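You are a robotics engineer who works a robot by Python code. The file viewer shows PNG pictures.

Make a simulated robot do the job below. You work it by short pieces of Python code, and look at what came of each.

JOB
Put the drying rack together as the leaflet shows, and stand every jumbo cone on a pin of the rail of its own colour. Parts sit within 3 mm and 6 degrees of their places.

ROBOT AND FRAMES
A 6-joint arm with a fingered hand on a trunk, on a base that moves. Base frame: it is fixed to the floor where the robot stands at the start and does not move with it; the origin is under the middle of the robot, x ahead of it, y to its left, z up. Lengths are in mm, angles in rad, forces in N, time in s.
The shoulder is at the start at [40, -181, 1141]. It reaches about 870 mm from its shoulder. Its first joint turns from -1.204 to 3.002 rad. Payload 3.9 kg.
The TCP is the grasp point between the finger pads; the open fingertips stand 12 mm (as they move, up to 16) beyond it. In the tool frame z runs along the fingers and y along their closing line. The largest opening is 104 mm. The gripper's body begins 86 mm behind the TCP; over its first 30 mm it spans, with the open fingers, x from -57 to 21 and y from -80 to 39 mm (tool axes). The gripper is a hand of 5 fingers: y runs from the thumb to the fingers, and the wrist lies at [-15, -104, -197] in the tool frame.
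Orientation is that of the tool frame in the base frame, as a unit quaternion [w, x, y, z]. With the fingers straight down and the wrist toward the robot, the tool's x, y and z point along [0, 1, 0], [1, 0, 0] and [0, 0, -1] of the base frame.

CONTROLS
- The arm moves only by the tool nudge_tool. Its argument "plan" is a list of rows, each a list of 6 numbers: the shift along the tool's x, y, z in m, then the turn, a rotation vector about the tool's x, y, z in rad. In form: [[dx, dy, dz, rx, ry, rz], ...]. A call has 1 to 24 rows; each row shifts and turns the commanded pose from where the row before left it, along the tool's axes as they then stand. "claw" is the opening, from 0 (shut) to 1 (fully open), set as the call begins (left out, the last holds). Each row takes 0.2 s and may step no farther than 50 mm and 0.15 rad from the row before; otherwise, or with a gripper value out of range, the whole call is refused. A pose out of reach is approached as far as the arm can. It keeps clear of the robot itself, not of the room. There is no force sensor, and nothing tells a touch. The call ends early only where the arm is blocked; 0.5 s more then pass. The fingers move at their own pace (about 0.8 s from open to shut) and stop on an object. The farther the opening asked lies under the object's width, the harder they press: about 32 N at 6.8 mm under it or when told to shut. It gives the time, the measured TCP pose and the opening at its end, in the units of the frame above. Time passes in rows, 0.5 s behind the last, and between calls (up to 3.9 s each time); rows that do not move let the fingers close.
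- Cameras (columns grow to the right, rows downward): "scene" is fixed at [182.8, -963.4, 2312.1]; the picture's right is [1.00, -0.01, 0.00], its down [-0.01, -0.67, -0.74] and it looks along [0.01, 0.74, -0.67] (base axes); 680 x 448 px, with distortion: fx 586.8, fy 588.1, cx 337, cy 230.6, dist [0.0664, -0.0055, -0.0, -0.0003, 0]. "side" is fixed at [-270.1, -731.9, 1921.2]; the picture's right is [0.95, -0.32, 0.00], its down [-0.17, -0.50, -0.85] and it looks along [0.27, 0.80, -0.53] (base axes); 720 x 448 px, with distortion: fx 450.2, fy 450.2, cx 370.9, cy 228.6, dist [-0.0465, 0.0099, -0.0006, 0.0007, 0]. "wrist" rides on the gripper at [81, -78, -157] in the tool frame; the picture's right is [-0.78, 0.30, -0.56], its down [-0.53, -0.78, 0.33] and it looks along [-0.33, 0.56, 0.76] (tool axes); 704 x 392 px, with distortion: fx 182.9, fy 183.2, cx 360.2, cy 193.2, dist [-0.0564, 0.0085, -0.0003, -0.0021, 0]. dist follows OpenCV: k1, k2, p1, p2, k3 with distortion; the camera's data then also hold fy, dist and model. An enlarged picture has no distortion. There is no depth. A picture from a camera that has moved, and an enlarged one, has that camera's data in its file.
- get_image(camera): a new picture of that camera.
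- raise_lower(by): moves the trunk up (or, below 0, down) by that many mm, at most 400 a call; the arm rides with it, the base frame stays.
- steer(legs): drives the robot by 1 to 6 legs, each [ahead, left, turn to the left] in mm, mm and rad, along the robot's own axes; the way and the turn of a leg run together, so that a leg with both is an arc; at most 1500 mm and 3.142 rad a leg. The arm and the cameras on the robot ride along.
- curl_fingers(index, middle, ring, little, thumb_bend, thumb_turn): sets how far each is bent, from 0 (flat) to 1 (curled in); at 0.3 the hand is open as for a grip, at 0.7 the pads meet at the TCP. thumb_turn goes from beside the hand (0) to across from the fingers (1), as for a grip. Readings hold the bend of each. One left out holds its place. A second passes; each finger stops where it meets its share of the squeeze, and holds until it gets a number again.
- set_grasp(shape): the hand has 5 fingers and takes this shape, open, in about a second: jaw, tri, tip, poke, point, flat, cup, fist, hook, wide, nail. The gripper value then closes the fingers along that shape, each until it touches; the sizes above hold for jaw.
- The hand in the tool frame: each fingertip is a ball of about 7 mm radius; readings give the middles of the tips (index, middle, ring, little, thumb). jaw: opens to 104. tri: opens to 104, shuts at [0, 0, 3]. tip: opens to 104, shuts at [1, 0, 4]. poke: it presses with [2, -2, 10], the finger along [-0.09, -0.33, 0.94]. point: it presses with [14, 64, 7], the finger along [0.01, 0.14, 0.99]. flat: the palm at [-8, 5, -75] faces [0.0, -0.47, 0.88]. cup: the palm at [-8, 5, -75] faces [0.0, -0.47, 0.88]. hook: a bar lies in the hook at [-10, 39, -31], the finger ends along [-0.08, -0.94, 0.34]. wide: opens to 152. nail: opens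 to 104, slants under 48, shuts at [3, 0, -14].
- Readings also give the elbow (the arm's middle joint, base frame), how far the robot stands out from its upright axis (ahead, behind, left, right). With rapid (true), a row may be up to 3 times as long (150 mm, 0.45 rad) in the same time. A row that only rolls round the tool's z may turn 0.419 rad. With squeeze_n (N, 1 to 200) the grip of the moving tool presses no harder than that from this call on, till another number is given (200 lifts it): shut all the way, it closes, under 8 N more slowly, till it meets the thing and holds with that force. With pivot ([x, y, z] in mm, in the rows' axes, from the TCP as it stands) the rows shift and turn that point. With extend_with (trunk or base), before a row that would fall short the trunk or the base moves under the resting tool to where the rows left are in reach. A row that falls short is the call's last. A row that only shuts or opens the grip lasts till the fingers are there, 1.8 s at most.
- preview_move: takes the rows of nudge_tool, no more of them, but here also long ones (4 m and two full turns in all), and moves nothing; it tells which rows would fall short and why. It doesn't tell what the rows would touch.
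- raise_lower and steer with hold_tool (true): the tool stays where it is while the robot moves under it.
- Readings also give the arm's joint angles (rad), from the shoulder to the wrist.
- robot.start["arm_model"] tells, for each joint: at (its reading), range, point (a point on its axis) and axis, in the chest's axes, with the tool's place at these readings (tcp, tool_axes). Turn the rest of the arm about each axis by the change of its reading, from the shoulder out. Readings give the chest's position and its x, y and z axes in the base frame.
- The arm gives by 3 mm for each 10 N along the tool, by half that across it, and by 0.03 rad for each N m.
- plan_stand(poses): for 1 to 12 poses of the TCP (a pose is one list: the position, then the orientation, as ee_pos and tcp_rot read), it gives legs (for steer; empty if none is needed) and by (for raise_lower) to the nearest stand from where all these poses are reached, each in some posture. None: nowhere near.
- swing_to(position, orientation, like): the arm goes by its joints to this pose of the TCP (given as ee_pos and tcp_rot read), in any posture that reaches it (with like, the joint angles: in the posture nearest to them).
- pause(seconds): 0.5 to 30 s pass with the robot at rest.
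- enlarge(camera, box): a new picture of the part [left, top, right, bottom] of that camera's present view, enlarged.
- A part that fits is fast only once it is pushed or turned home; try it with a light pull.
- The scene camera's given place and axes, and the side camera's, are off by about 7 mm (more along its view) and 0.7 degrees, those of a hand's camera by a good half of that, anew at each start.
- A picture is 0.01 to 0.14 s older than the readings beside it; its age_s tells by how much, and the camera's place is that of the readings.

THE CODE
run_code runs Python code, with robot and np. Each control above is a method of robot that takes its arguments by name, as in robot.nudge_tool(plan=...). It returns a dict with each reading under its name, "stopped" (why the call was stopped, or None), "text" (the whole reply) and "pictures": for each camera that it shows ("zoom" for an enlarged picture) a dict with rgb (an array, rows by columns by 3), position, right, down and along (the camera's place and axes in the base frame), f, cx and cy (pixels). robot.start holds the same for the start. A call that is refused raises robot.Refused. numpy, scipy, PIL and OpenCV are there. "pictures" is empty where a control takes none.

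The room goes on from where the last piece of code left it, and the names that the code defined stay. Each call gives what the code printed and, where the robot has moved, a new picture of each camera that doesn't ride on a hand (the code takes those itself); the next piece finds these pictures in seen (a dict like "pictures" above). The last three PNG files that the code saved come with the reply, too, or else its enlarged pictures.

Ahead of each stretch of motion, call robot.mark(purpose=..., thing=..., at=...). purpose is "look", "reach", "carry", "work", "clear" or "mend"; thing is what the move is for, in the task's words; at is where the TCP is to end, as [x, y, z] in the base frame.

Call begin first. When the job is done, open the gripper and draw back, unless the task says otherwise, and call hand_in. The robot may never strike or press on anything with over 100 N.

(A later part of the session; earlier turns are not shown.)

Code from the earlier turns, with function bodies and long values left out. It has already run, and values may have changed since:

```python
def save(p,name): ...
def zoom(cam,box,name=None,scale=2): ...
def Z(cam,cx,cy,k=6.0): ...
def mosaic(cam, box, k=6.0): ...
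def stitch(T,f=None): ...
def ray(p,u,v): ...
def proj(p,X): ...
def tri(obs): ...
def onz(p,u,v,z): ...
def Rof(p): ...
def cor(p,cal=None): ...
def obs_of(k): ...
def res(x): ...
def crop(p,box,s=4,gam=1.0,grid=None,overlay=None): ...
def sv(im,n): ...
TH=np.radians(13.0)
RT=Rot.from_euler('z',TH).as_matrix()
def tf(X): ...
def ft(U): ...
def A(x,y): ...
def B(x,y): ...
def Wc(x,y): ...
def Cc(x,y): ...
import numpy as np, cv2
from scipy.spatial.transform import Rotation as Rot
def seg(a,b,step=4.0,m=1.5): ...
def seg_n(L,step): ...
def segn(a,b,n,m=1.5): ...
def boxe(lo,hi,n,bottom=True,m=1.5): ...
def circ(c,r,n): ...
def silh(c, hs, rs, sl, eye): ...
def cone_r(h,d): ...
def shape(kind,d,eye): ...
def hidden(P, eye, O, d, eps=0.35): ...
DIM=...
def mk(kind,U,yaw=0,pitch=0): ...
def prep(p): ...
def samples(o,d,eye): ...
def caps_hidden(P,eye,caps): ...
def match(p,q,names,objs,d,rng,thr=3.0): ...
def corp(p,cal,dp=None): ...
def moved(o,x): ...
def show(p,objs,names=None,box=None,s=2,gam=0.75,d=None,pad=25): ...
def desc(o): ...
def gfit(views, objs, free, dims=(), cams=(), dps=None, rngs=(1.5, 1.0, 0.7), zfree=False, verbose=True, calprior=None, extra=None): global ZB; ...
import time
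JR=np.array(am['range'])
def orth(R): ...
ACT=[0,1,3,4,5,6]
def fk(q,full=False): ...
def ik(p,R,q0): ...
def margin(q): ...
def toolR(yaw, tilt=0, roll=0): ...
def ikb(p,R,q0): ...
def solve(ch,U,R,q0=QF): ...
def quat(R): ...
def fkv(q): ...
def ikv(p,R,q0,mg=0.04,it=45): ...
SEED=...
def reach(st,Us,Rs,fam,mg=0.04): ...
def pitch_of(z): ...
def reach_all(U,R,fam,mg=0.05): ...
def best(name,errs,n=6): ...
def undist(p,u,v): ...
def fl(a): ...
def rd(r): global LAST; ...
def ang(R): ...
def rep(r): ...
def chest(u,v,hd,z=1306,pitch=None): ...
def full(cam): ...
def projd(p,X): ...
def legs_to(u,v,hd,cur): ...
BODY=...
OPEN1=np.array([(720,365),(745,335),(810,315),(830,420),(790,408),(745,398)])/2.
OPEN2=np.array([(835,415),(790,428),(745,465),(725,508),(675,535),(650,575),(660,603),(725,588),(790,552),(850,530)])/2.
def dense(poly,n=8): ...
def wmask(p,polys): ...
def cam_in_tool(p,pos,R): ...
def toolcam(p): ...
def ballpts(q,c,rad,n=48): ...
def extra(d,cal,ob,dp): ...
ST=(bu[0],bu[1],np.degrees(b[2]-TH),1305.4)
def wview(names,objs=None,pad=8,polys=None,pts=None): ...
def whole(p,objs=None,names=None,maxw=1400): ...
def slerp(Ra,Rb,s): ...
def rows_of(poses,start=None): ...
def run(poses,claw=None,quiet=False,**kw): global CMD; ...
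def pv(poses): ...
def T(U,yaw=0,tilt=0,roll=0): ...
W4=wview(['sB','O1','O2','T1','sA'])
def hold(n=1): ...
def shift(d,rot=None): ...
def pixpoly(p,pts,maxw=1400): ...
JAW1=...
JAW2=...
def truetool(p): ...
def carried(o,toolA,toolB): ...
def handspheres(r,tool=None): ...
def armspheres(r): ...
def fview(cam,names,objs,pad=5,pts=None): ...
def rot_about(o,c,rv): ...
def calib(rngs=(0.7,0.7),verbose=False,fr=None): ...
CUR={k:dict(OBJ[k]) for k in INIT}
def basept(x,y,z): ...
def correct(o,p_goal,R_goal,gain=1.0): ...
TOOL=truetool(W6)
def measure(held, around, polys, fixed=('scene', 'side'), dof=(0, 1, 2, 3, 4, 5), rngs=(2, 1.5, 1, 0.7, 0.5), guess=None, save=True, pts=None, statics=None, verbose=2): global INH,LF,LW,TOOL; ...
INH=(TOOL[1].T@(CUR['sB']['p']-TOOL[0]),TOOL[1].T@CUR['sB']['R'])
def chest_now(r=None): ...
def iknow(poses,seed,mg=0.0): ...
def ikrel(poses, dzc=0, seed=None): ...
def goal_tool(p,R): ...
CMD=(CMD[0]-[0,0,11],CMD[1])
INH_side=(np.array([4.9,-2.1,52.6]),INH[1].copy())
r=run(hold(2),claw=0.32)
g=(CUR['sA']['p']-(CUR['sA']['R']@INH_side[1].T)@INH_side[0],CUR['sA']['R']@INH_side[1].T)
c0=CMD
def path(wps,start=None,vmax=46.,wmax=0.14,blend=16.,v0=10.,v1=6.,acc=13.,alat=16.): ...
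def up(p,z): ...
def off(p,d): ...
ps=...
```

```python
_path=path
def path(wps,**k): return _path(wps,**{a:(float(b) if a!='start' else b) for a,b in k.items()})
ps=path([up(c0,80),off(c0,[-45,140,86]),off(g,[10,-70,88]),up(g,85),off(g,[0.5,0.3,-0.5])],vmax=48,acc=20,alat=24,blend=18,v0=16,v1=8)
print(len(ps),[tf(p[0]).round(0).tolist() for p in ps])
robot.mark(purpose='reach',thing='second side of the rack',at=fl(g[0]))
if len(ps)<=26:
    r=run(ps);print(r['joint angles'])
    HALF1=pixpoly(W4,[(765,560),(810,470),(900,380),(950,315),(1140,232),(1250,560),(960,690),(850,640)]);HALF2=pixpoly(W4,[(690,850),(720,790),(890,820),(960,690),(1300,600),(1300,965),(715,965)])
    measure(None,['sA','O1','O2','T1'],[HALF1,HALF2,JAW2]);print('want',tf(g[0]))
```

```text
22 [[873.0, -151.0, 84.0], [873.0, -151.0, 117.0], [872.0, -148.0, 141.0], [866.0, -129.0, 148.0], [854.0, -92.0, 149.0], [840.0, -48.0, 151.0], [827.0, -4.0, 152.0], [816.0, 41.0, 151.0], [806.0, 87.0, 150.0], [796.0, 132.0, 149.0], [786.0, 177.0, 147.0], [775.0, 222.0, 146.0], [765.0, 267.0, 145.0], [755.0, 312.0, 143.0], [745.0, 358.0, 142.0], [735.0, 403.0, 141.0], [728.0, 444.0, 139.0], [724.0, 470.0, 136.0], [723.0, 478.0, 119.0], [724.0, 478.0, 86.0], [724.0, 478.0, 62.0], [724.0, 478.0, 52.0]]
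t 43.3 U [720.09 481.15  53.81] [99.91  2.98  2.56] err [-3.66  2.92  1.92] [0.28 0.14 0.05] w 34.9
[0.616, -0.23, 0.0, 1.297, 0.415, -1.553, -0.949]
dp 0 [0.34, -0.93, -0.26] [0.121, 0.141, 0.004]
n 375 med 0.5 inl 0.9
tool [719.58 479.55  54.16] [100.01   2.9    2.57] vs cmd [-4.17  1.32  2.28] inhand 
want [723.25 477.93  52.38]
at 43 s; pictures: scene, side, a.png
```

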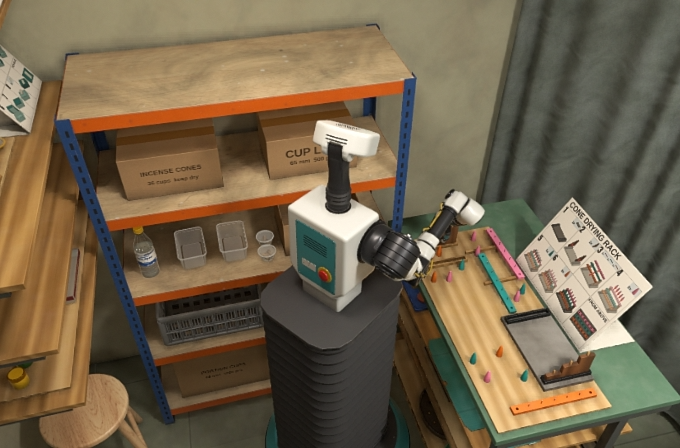

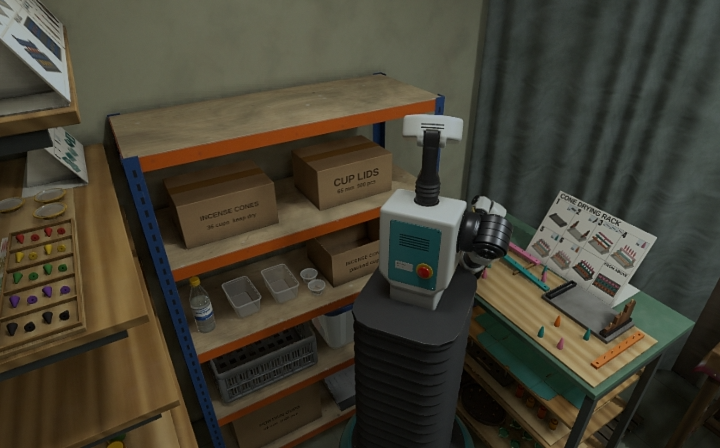

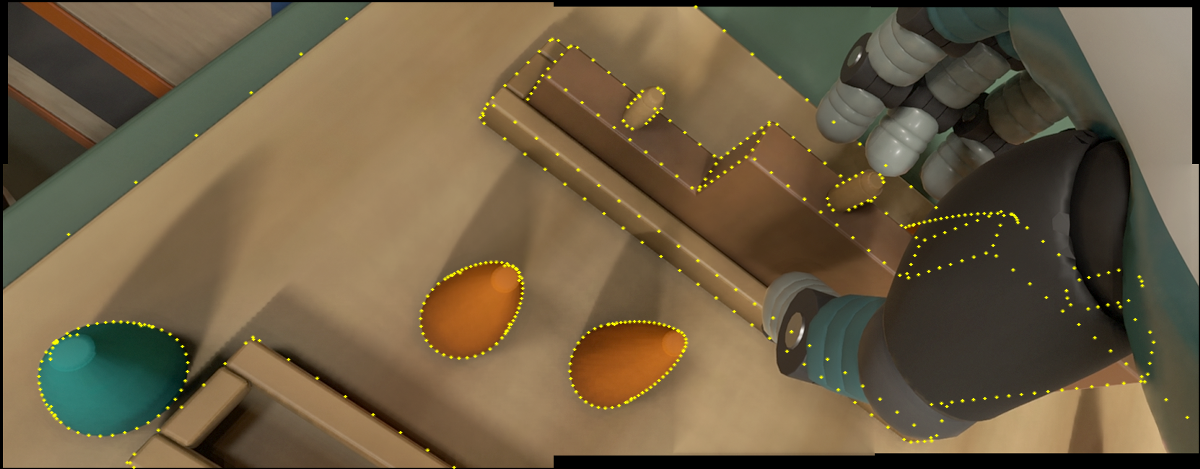

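```python
CMD=TOOL
r=run([g]*4,claw=0);print(r['fingertips'])
INH=INH_side
G0=goal_tool(basept(0,115,DIM['bH']+DIM['kH']+7),CUR['base']['R'])
robot.mark(purpose='carry',thing='second side of the rack',at=fl(up(G0,-20)[0]))
c0=CMD
ps=path([up(c0,76),off(G0,[-15,35,42]),up(G0,32),G0],vmax=42,acc=12,alat=18,blend=18,v0=6,v1=7)
print(len(ps),[tf(p[0]).round(0).tolist() for p in ps])
if r['grip_width']>0.5:
    r=run(ps);print(r['fingertips'],r['joint angles'])
    measure('sA',['P4','T3','O4'],[JAW1,JAW2],pts=[basept(-80,140,0)],rngs=(4,3,2,1.5,1,0.7,0.5));print('goal',tf(basept(0,115,DIM['bH'])))
```

```text
t 44.8 U [722.47 479.47  53.21] [99.91  2.98  2.56] err [-0.78  1.54  0.82] [0.28 0.14 0.05] w 5.8
[[6.1, 9.9, 3.9], [-10.6, 7.2, 4.8], [-27.3, 4.0, 0.8], [-42.9, 5.2, -11.7], [0.3, -14.1, 3.1]]
19 [[723.0, 478.0, 61.0], [723.0, 478.0, 80.0], [723.0, 478.0, 106.0], [725.0, 474.0, 123.0], [730.0, 459.0, 129.0], [740.0, 432.0, 129.0], [754.0, 396.0, 129.0], [767.0, 358.0, 129.0], [781.0, 321.0, 129.0], [795.0, 283.0, 130.0], [809.0, 246.0, 130.0], [822.0, 209.0, 130.0], [836.0, 171.0, 130.0], [850.0, 135.0, 131.0], [861.0, 106.0, 128.0], [869.0, 86.0, 121.0], [872.0, 79.0, 110.0], [872.0, 79.0, 96.0], [872.0, 79.0, 89.0]]
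t 49.1 U [871.53  80.    91.41] [99.68  2.47  2.43] err [-0.83  1.11  2.56] [-0.13 -0.07 -0.02] w 1.7
[[6.1, 9.9, 3.9], [-10.8, 5.7, 3.6], [-27.2, 2.9, 0.5], [-43.0, 4.2, -12.0], [1.4, -12.5, 1.9]] [0.419, 0.827, 0.0, 1.377, 1.44, -1.621, -1.15]
dp 0 [0.35, -0.64, -0.06] [0.133, 0.078, 0.047]
n 235 med 0.54 inl 0.94
sA [863.83, 77.62, 38.83, -3.88, -0.33, -2.11] sd [0.12, 0.14, 0.31, 0.14, 0.18, 0.11] [('wr', 132, 138), ('si', 1, 1)]
n 137 med 0.37 inl 0.97
tool [871.76  79.85  92.05] [99.61  2.44  2.39] vs cmd [-0.6   0.96  3.2 ] inhand [ 5.97 -3.14 53.43]
goal [865.25  77.96  16.54]
at 49 s; pictures: scene, side, a.png, b.png, c.png
```

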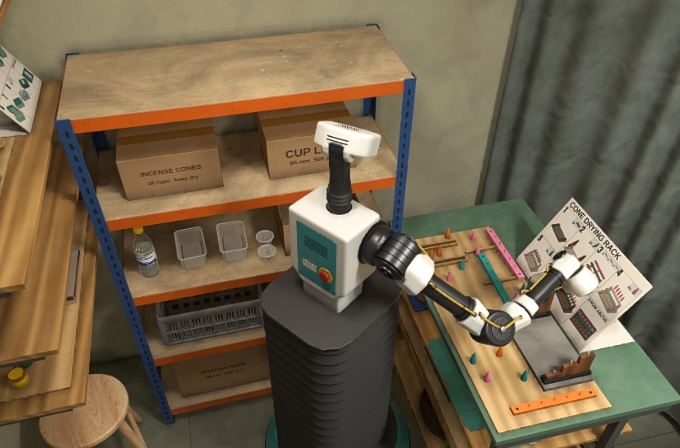

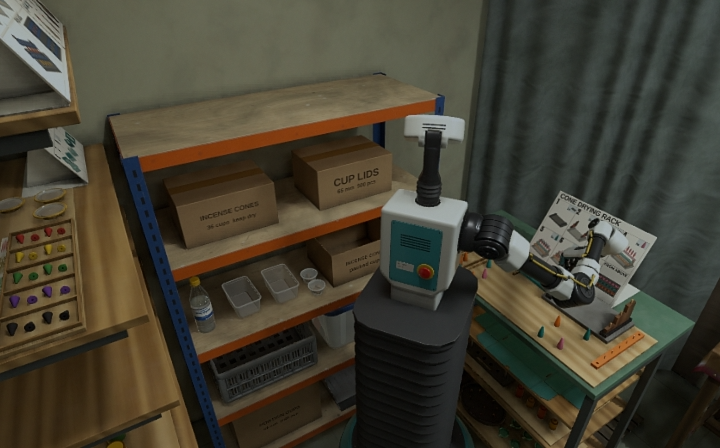

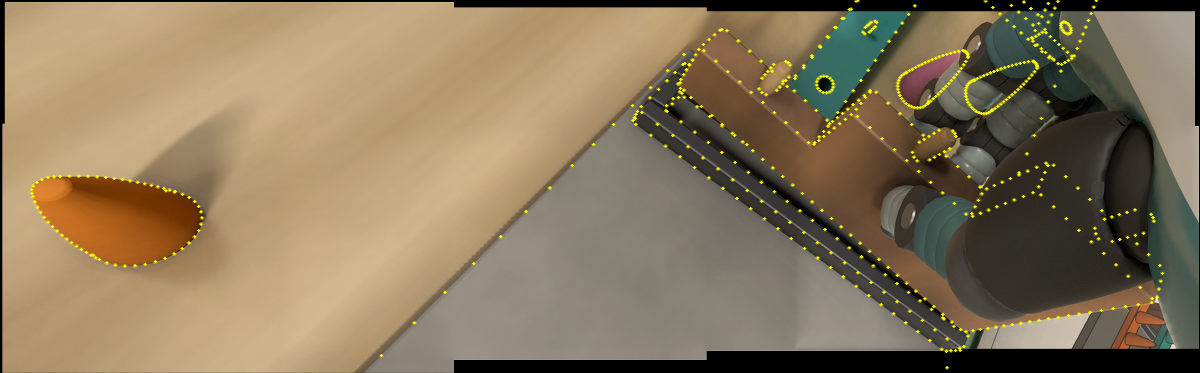

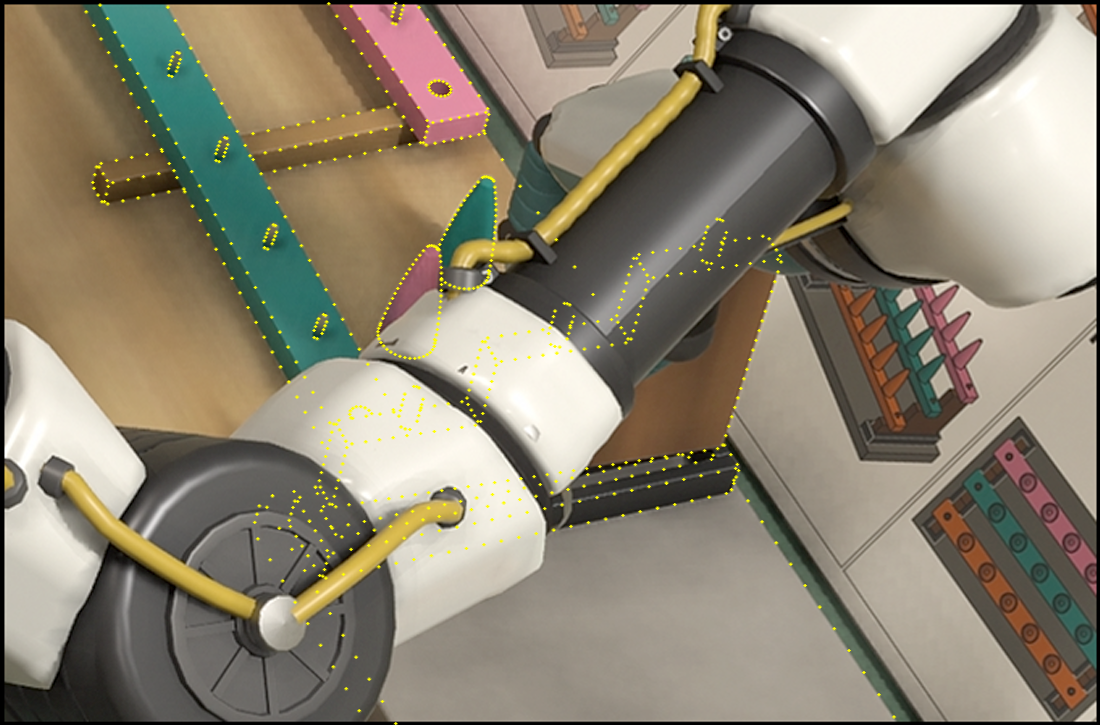

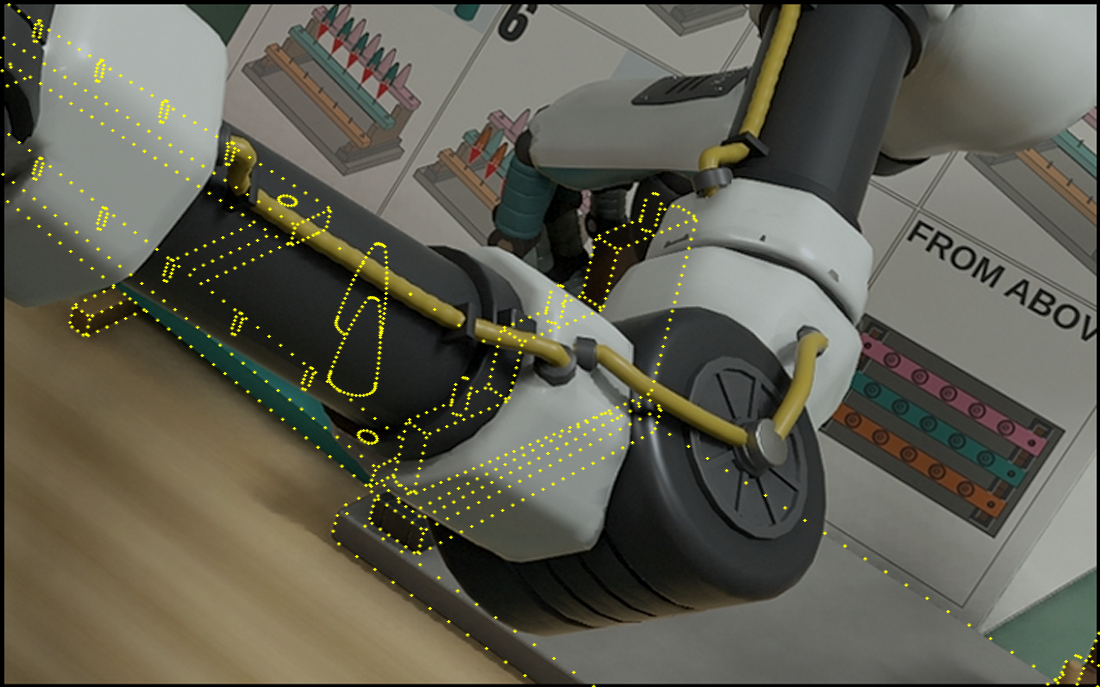

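```python
STDBOX=[235,105,455,335]
def wview(names,objs=None,pad=8,polys=None,pts=None,box=None):
    wf=full('wrist');p=stitch(mosaic('wrist',box or STDBOX),1100);wmask(p,[BODY]+(polys or []));p['full']=wf;return p
CUR['sB']=dict(CUR['sB'],p=basept(0,-115,16.0)+RT@[0,0.2,0],R=CUR['base']['R'].copy())
measure('sA',[],[JAW1,JAW2],fixed=(),save=False,rngs=(1.5,1,0.7,0.5))
CMD=TOOL
G1=goal_tool(basept(0,115,DIM['bH']+DIM['kH']+3),CUR['base']['R'])
r=run(path([G1],vmax=8,wmax=0.03,v0=6,v1=4,acc=4));print(r['joint angles'])
measure('sA',[],[JAW1,JAW2],fixed=(),rngs=(1.5,1,0.7,0.5));print('goal',tf(basept(0,115,DIM['bH'])))
```

```text
dp 0 [0.54, -0.79, -0.12] [0.097, 0.043, -0.002]
n 745 med 0.64 inl 0.91
sA [863.87, 77.51, 39.08, -3.86, -0.32, -2.15] sd [0.12, 0.15, 0.32, 0.15, 0.18, 0.11] [('wr', 132, 138)]
n 138 med 0.43 inl 0.96
tool [871.8   79.85  92.18] [99.65  2.38  2.38] vs cmd [-0.56  0.97  3.33] inhand [ 6.   -3.18 53.3 ]
t 50.3 U [874.82  79.14  83.81] [103.42   4.86   2.16] err [ 1.52  0.3  -1.78] [ 0.31  0.04 -0.08] w 1.4
[0.464, 0.806, 0.0, 1.281, 1.457, -1.665, -1.271]
dp 0 [0.0, -1.42, -0.36] [-0.125, -0.095, -0.011]
n 754 med 0.58 inl 0.93
sA [865.39, 77.2, 31.34, 0.47, 0.09, 0.05] sd [0.12, 0.17, 0.32, 0.16, 0.18, 0.11] [('wr', 118, 127)]
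n 125 med 0.5 inl 0.94
tool [873.61  78.2   84.49] [103.37   4.55   2.18] vs cmd [ 0.31 -0.63 -1.1 ] inhand [ 6.2  -3.3  53.33]
goal [865.25  77.96  16.54]
at 50 s; pictures: scene, side, a.png
```

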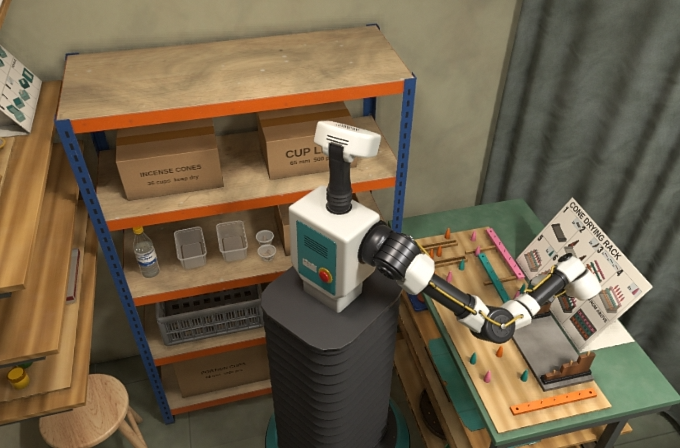

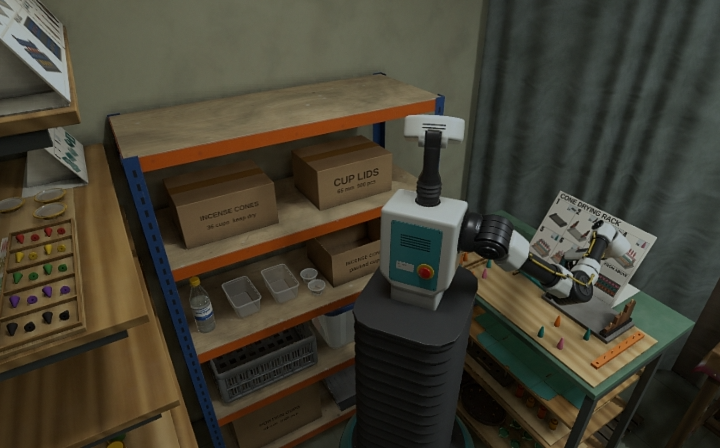

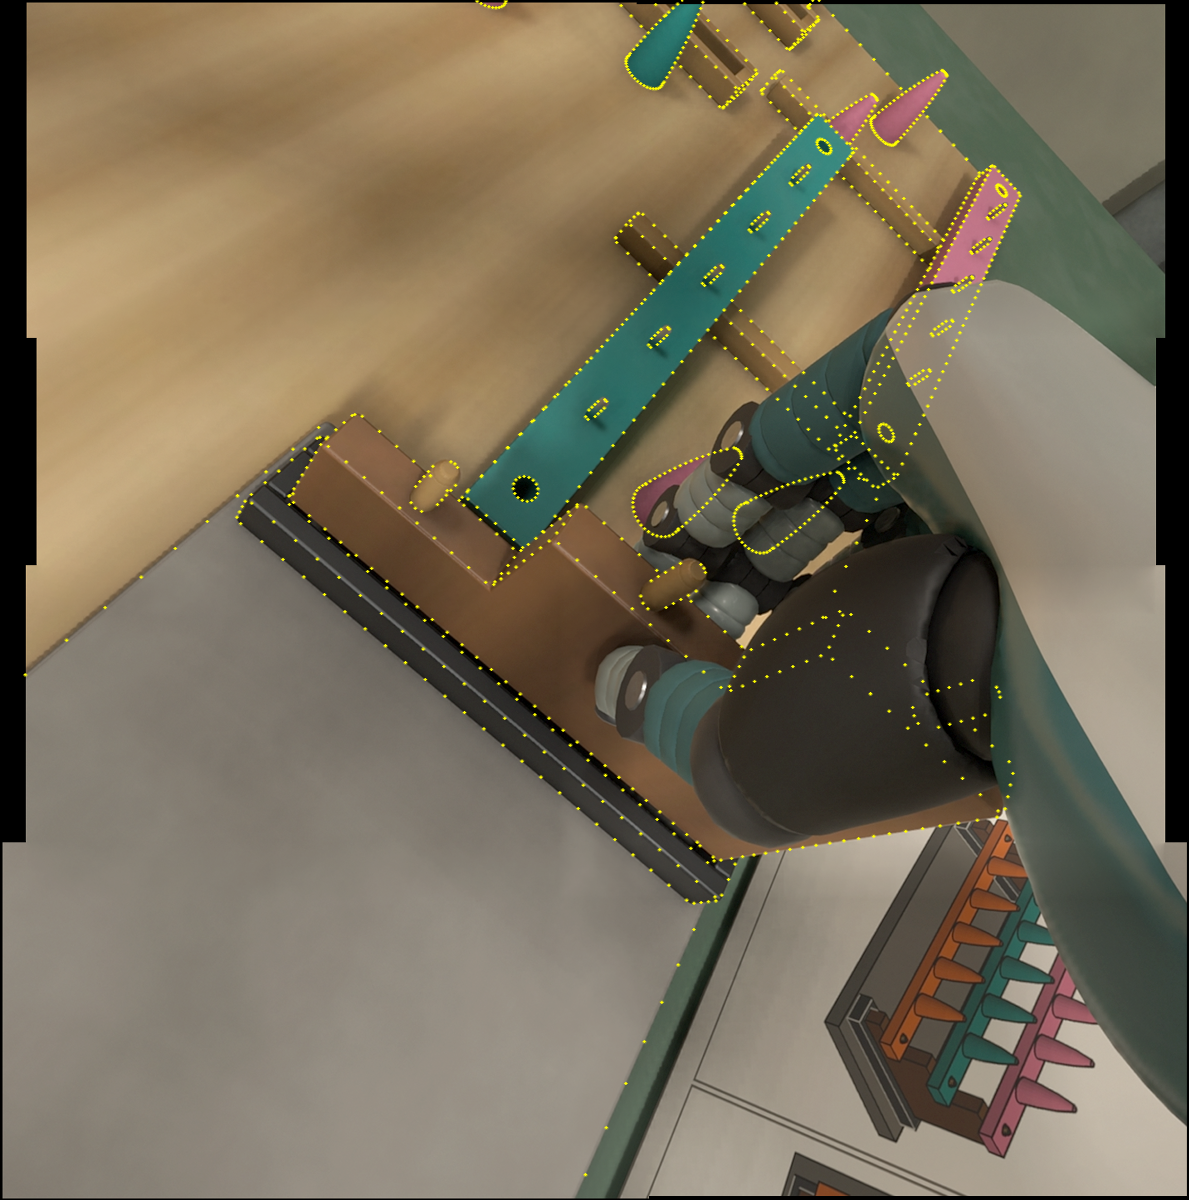

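```python
robot.mark(purpose='work',thing='second side of the rack',at=fl(up(G1,-16)[0]))
d=tf(basept(0,115,16.0))-tf(CUR['sA']['p']);print(d)
ps=[shift([d[0],d[1],z],[0,0,-0.45]) for z in (0,-1,-3,-6,-9,-12,-15,-18)]
r=run(ps);print(r['joint angles'],r['fingertips'])
measure('sA',[],[JAW1,JAW2],fixed=(),rngs=(2.5,1.5,1,0.7,0.5));print('goal',tf(basept(0,115,16)))
```

```text
[ -0.15   0.76 -15.34]
t 52.2 U [872.87  80.    67.51] [102.95   4.74   2.2 ] err [-0.29  0.4  -0.08] [ 0.19  0.06 -0.1 ] w 1.4
[0.456, 0.785, 0.0, 1.251, 1.436, -1.642, -1.297] [[6.1, 9.9, 3.9], [-10.8, 5.7, 3.6], [-27.2, 2.9, 0.5], [-43.0, 4.2, -12.0], [1.4, -12.5, 1.9]]
dp 0 [0.5, -0.25, -0.53] [0.056, 0.015, 0.003]
n 758 med 0.6 inl 0.9
sA [865.1, 77.7, 15.75, 0.39, -0.0, -0.02] sd [0.21, 0.27, 0.51, 0.4, 0.31, 0.17] [('wr', 97, 105)]
n 103 med 0.47 inl 0.94
tool [873.01  78.74  68.62] [102.99   4.78   2.19] vs cmd [-0.14 -0.85  1.03] inhand [ 5.92 -3.65 53.01]
goal [865.25  77.96  16.  ]
at 52 s; pictures: scene, side, a.png
```

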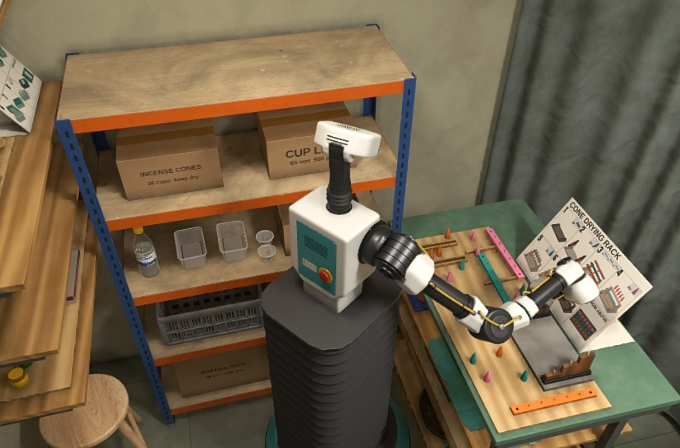

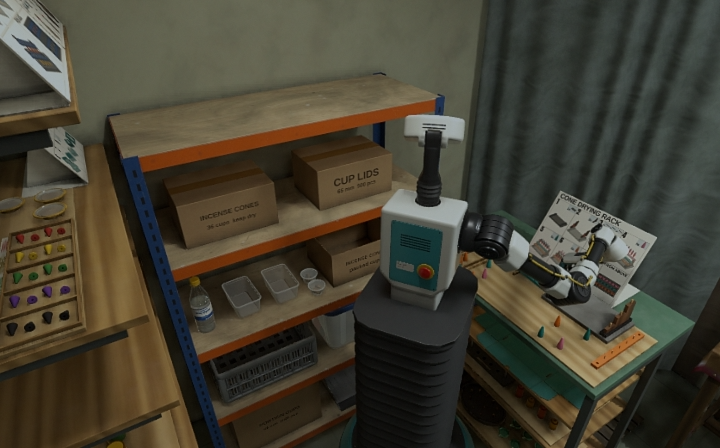

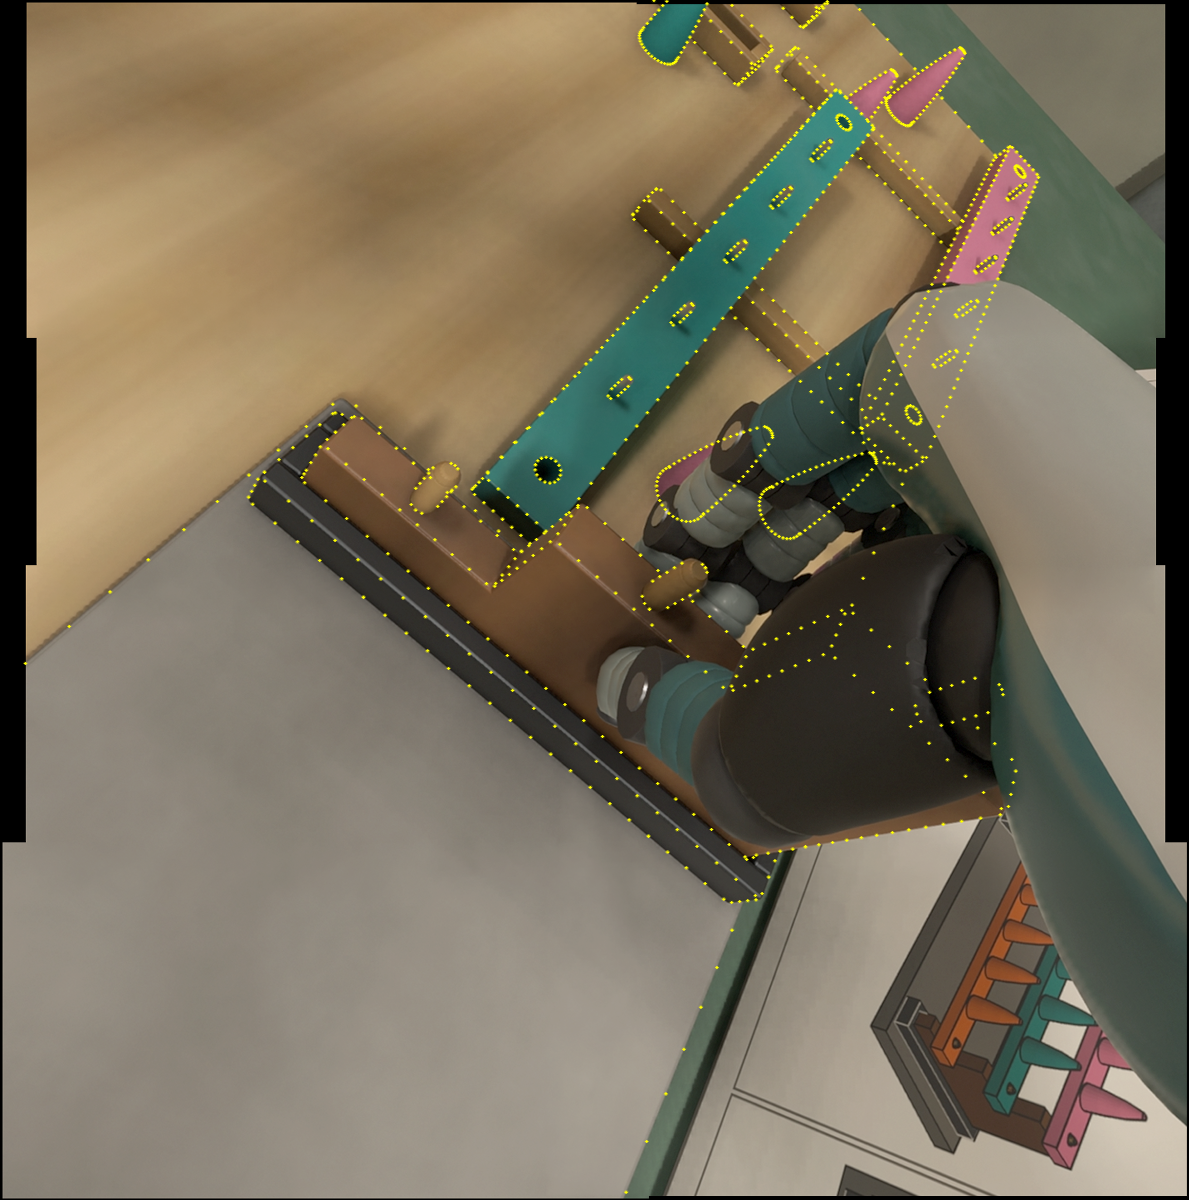

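```python
def quality(st,Us,Rs,seed=None):
    cp,cR=chest(*st);p=(np.array([ft(U) for U in Us])-cp)@cR;R=cR.T@np.array(Rs)
    q,e,_=ikv(p,R,SEED['F'] if seed is None else seed,0.0,it=70)
    pp,RR,ps_,ax=fkv(q);J=np.concatenate([np.cross(ax,pp[:,None]-ps_),200*ax],2);sv_=np.linalg.svd(J,compute_uv=False)[:,-1]
    m=np.minimum(q-JR[ACT,0],JR[ACT,1]-q).min(1);return q,e,sv_,m
chk={'ro':([793,-214,11],90),'roh':([780,-214,140],90),'ko':([819,-37,56],0),'koh':([819,-37,100],0),'rt':([837,245,22],0),'rth':([837,245,100],0),'kt':([865,-37,86],0),'kth':([865,-37,150],0),'rp':([929,371,22],0),'rph':([929,371,100],0),'kp':([911,-37,116],0),'kph':([911,-37,160],0)}
def table(st,chk):
    q,e,s,m=quality(st,[v[0] for v in chk.values()],[toolR(*np.atleast_1d(v[1])) for v in chk.values()])
    print([round(float(x)) for x in st],' '.join(f"{k}:"+(f"X{ee:.0f}" if ee>1 else f"{ss:.0f}/{mm:.2f}") for k,ee,ss,mm in zip(chk,e,s,m)))
for du,dv,dh,z in [(0,0,0,1266),(0,0,0,1306),(0,0,-6,1266),(0,0,-10,1266),(0,0,-6,1290),(0,0,-10,1290),(0,0,-14,1266),(10,10,-8,1266),(10,10,-8,1290)]:
    table((ST[0]+du,ST[1]+dv,ST[2]+dh,z),chk)
```

```text
[255, 170, 35, 1266] ro:27/0.57 roh:X129 ko:X45 koh:X144 rt:101/0.37 rth:100/0.36 kt:X37 kth:X122 rp:63/0.30 rph:83/0.29 kp:8/0.68 kph:X43
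[255, 170, 35, 1306] ro:26/0.65 roh:X64 ko:42/0.61 koh:X38 rt:96/0.37 rth:102/0.36 kt:43/0.68 kth:X63 rp:30/0.31 rph:69/0.29 kp:51/0.79 kph:23/0.70
[255, 170, 29, 1266] ro:33/0.61 roh:X60 ko:47/0.53 koh:7/0.43 rt:99/0.25 rth:102/0.23 kt:54/0.63 kth:22/0.51 rp:41/0.21 rph:69/0.19 kp:63/0.73 kph:51/0.65
[255, 170, 25, 1266] ro:35/0.50 roh:X3 ko:66/0.57 koh:49/0.47 rt:96/0.18 rth:103/0.15 kt:71/0.68 kth:53/0.57 rp:X42 rph:57/0.12 kp:79/0.65 kph:69/0.55
[255, 170, 29, 1290] ro:30/0.56 roh:X30 ko:63/0.60 koh:39/0.49 rt:95/0.26 rth:103/0.24 kt:66/0.70 kth:40/0.56 rp:X56 rph:59/0.19 kp:73/0.77 kph:60/0.68
[255, 170, 25, 1290] ro:28/0.47 roh:19/0.64 ko:77/0.65 koh:60/0.54 rt:92/0.19 rth:102/0.16 kt:80/0.75 kth:62/0.62 rp:X183 rph:45/0.14 kp:86/0.71 kph:76/0.61
[255, 170, 21, 1266] ro:34/0.40 roh:30/0.51 ko:78/0.62 koh:65/0.53 rt:94/0.11 rth:102/0.07 kt:83/0.66 kth:69/0.49 rp:X158 rph:42/0.07 kp:90/0.62 kph:83/0.51
[265, 180, 27, 1266] ro:34/0.58 roh:X49 ko:50/0.52 koh:17/0.42 rt:98/0.21 rth:101/0.19 kt:56/0.61 kth:28/0.49 rp:50/0.17 rph:75/0.15 kp:65/0.71 kph:54/0.63
[265, 180, 27, 1290] ro:30/0.53 roh:X22 ko:64/0.59 koh:41/0.48 rt:95/0.23 rth:101/0.20 kt:68/0.68 kth:43/0.55 rp:28/0.19 rph:66/0.16 kp:74/0.76 kph:62/0.66
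at 52 s; pictures: none, as the robot has not moved
```

```python
def qual_all(stands,U,R):
    ch=[chest(*s) for s in stands];p=np.array([(ft(U)-c[0])@c[1] for c in ch]);RR=np.array([c[1].T@R for c in ch])
    q,e,_=ikv(p,RR,SEED['F'],0.0,it=45);pp,_,ps_,ax=fkv(q);J=np.concatenate([np.cross(ax,pp[:,None]-ps_),200*ax],2);s=np.linalg.svd(J,compute_uv=False)[:,-1]
    m=np.minimum(q-JR[ACT,0],JR[ACT,1]-q).min(1);return np.where(e>1,-np.minimum(e,50),np.minimum(s,m*400))
bases=[(u,v,h) for u in (215,235,250,265,275) for v in (150,170,188) for h in range(21,38,2)];zs=(1250,1275,1300,1325,1348)
stands=[b+(z,) for b in bases for z in zs];t0=time.time()
chk={'ro':([793,-214,11],90),'roh':([785,-214,80],90),'ko':([819,-37,56],0),'koh':([810,-60,85],0),'rt':([837,245,22],0),'kt':([865,-37,86],0),'kth':([845,-37,118],0),'rp':([929,371,22],0),'kp':([911,-37,116],0),'kph':([911,-37,152],0)}
QR=np.array([qual_all(stands,U,toolR(y)) for U,y in chk.values()]).reshape(len(chk),len(bases),len(zs))
cn=['P1','P5','T1','T4','O1','O3','O5','T5','O4','T3']
QC=[np.max([np.minimum(qual_all(stands,tf(CUR[k]['p'])+[0,0,25],toolR(y)),qual_all(stands,tf(CUR[k]['p'])+[0,0,85],toolR(y))) for y in (-20,10,40,70)],0) for k in cn]
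pl={'pL':(911,43,143),'pR':(911,-117,143),'pRh':(911,-117,175),'tR':(865,-117,113),'tRh':(865,-117,160),'oL':(819,43,83),'oR':(819,-117,83),'oRh':(819,-117,130)}
QC+=[np.max([qual_all(stands,U,toolR(y)) for y in (0,23)],0) for U in pl.values()];QC=np.array(QC).reshape(-1,len(bases),len(zs));print(time.time()-t0)
print(list(chk),cn+list(pl))
sr=QR.min(0);sc_=np.sort(QC,0)[:3].mean(0)
for i in np.argsort(-sr.max(1))[:6]: j=sr[i].argmax();print('R',bases[i],zs[j],QR[:,i,j].round(0))
for i in np.argsort(-sc_.max(1))[:8]: j=sc_[i].argmax();print('C',bases[i],zs[j],QC[:,i,j].round(0),'rails',sr[i].round(0))
```

```text
44.398847818374634
['ro', 'roh', 'ko', 'koh', 'rt', 'kt', 'kth', 'rp', 'kp', 'kph'] ['P1', 'P5', 'T1', 'T4', 'O1', 'O3', 'O5', 'T5', 'O4', 'T3', 'pL', 'pR', 'pRh', 'tR', 'tRh', 'oL', 'oR', 'oRh']
R (265, 188, 21) 1250 [36. 35. 65. 43. 42. 72. 56. 34. 81. 74.]
R (275, 188, 23) 1275 [34. 33. 67. 40. 55. 72. 53. 42. 79. 71.]
R (275, 188, 21) 1275 [34. 37. 73. 52. 42. 78. 62. 33. 85. 77.]
R (250, 188, 23) 1250 [30. 33. 64. 38. 67. 71. 54. 34. 79. 73.]
R (265, 188, 25) 1275 [31. 30. 63. 30. 76. 68. 47. 40. 75. 67.]
R (265, 170, 23) 1250 [39. 29. 63. 39. 42. 70. 53. 37. 78. 71.]
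C (215, 170, 31) 1348 [-50.  17.  -5.  60.  13.  60. -32.  47.  73.  65. 100.  68.  62.  67.  48.  97.  63.  33.] rails [-50. -32. -50. -50. -50.]
C (235, 170, 33) 1348 [-46. -12. -17.  55.   7.  54. -12.  14.  64.  81.  95.  57.  44.  49. -19.  92.  44. -25.] rails [-50. -50. -50. -50. -50.]
C (235, 188, 29) 1348 [-44.  -2. -37.  57. -13.  43. -12.  40.  70.  78. 100.  67.  60.  64.  42.  95.  60.  21.] rails [-50. -39. -50. -50. -50.]
C (235, 188, 31) 1348 [-49. -23. -18.  52.   4.  58. -13.  23.  64.  81.  96.  61.  51.  54.  17.  93.  49. -30.] rails [-50. -50. -15. -50. -50.]
C (215, 150, 33) 1348 [-50.  26.  -4.  63.  16.  56. -50.  45.  74.  65. 100.  67.  59.  64.  41.  97.  61.  23.] rails [-42. -50. -50. -50. -50.]
C (215, 170, 33) 1348 [-50.  -8.  10.  55.  26.  75. -46.  32.  68.  72.  97.  62.  54.  58.  31.  95.  54.  -8.] rails [-50. -47. -39. -50. -50.]
C (215, 188, 29) 1348 [-50.   7.  -6.  58.  10.  63. -50.  50.  74.  65. 100.  69.  65.  69.  54.  98.  66.  42.] rails [-50. -45. -50. -50. -50.]
C (215, 150, 35) 1348 [-50.   7.  11.  59.  28.  71. -37.  30.  68.  71.  97.  60.  50.  55.  16.  95.  51. -27.] rails [-50. -46. -47. -50. -50.]
at 52 s; pictures: none, as the robot has not moved
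```

```python
table((268,178,23.5,1266),chk)
robot.mark(purpose='clear',thing='second side of the rack',at=fl(CMD[0]+[0,0,85]))
r=run([shift([0,0,0.6])]*2,claw=0.32)
c0=CMD;r=run(path([up(c0,62),(c0[0]+RT@[-25,0,85],toolR(92))],vmax=40,acc=16,v0=14,v1=12,blend=14))
robot.mark(purpose='reach',thing='orange rail',at=fl(ft([793,-214,11])))
def drive(u,v,hd):
    global CMD,ST
    b=LAST['robot x, y, heading'];w=(RT@[u,v,0])[:2];th=TH+np.radians(hd)-b[2];c,s=np.cos(b[2]),np.sin(b[2]);d=np.array([[c,s],[-s,c]])@(w-b[:2])
    V=np.array([[np.sin(th),-(1-np.cos(th))],[1-np.cos(th),np.sin(th)]])/th if abs(th)>1e-4 else np.eye(2);a=np.linalg.solve(V,d)
    r=robot.steer(legs=[[float(a[0]),float(a[1]),float(th)]]);rep(r);b=r['robot x, y, heading'];bu=tf([b[0],b[1],0]);ST=(bu[0],bu[1],np.degrees(b[2]-TH),r['chest position'][2]);print('stand',np.round(ST,1),r['stands out']);CMD=rd(r);return r
r=drive(268,178,23.5)
r=robot.set_grasp(shape='tri');rep(r);print(r['fingertips'],r['bend'])
CUR['sA']=dict(CUR['sA'],p=basept(0,115,16.0),R=CUR['base']['R'].copy())
measure(None,[],[OPEN1,OPEN2])
```

```text
[268, 178, 24, 1266] ro:37/0.49 roh:31/0.62 ko:66/0.55 koh:40/0.45 rt:96/0.13 kt:71/0.65 kth:53/0.51 rp:36/0.12 kp:79/0.64 kph:71/0.55
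t 53.5 U [872.51  79.77  66.41] [102.94   4.77   2.32] err [-0.65  0.18 -1.78] [ 0.19  0.17 -0.1 ] w 32.5
t 55.1 U [847.77  77.99 153.21] [91.7   0.23 -0.03] err [-0.38 -1.6   0.02] [ 0.23 -0.02 -0.3 ] w 32.6
t 56.3 U [829.82 -34.45 152.61] yaw/tilt/roll [80.09  0.23 -0.01] w 32.6 stop None
  q [0.215, 1.08, 0.0, 1.723, 1.588, -1.393, -0.827] chest [201.1, 216.7, 1268.3] [0.8038, 0.5945, -0.0213] base [218.3, 236.5, 0.637]
stand [ 265.9  181.3   23.5 1268.3] [503.0, 316.0, 284.0, 564.0]
t 57.2 U [829.41 -33.54 152.51] yaw/tilt/roll [80.09  0.11 -0.  ] w 96.8 stop None
  q [0.216, 1.08, 0.0, 1.723, 1.588, -1.393, -0.827] chest [201.1, 216.7, 1268.3] [0.8032, 0.5953, -0.0214] base [218.3, 236.4, 0.637]
[[7.9, 57.0, 3.9], [-9.1, 58.6, 2.7], [-25.7, -7.3, -49.9], [-37.3, -8.9, -56.4], [0.6, -57.0, 2.6]] [0.31, 0.31, 0.92, 0.93, 0.34, 0.98]
dp 0 [0.16, -0.37, 0.59] [0.051, -0.065, -0.072]
n 836 med 0.73 inl 0.87
tool [829.36 -33.37 153.  ] [80.2   0.11  0.01] vs cmd [-0.46  1.08  0.39] inhand
at 58 s; pictures: scene, side, a.png
```

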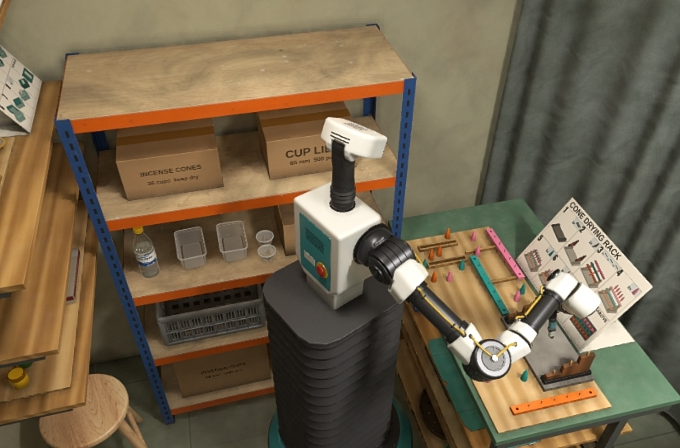

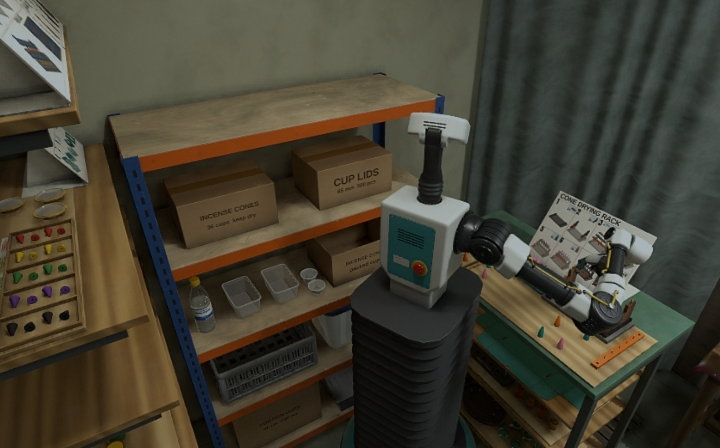

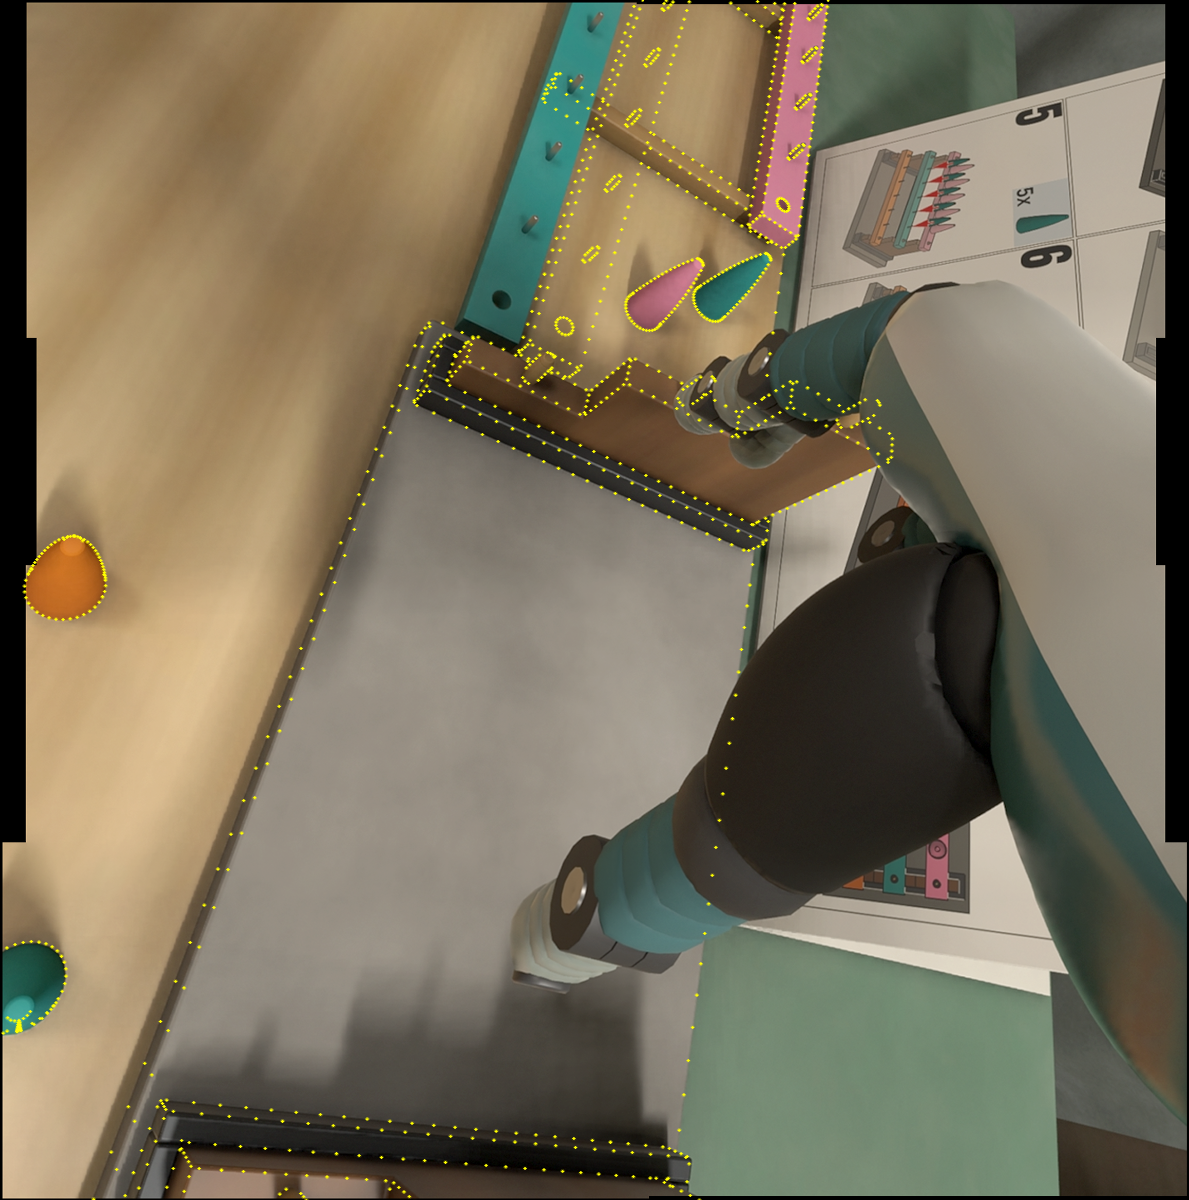

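```python
print(r['text'])
def board_views():
    a=stitch(mosaic('scene',[398,212,622,430]),3550);b=stitch(mosaic('side',[455,215,668,395]),2620)
    caps=handspheres(LAST)+armspheres(LAST);a['caps']=caps;b['caps']=caps;return a,b
S7,D7=board_views();sv(whole(S7,CUR),'a.png');sv(whole(D7,CUR),'b.png')
```

```text
time: 57.2
ee_pos: [815.7, 153.9, 959.8]
tcp_rot: [0.0, -0.027, 1.0, 0.001]
grip_width: 96.8
shape: tri
bend: [0.31, 0.31, 0.92, 0.93, 0.34, 0.98]
fingertips: [[7.9, 57.0, 3.9], [-9.1, 58.6, 2.7], [-25.7, -7.3, -49.9], [-37.3, -8.9, -56.4], [0.6, -57.0, 2.6]]
joint angles: [0.216, 1.08, 0.0, 1.723, 1.588, -1.393, -0.827]
elbow: [559.6, -102.1, 1121.4]
trunk travel left (down, up): [-371.0, 86.0]
robot x, y, heading: [218.3, 236.4, 0.637]
stands out: [497.0, 315.0, 284.0, 564.0]
chest position: [201.1, 216.7, 1268.3]
chest axes: [[0.8032, 0.5953, -0.0214], [-0.5953, 0.8035, 0.004], [0.0196, 0.0096, 0.9998]]
at 58 s; pictures: a.png, b.png
```

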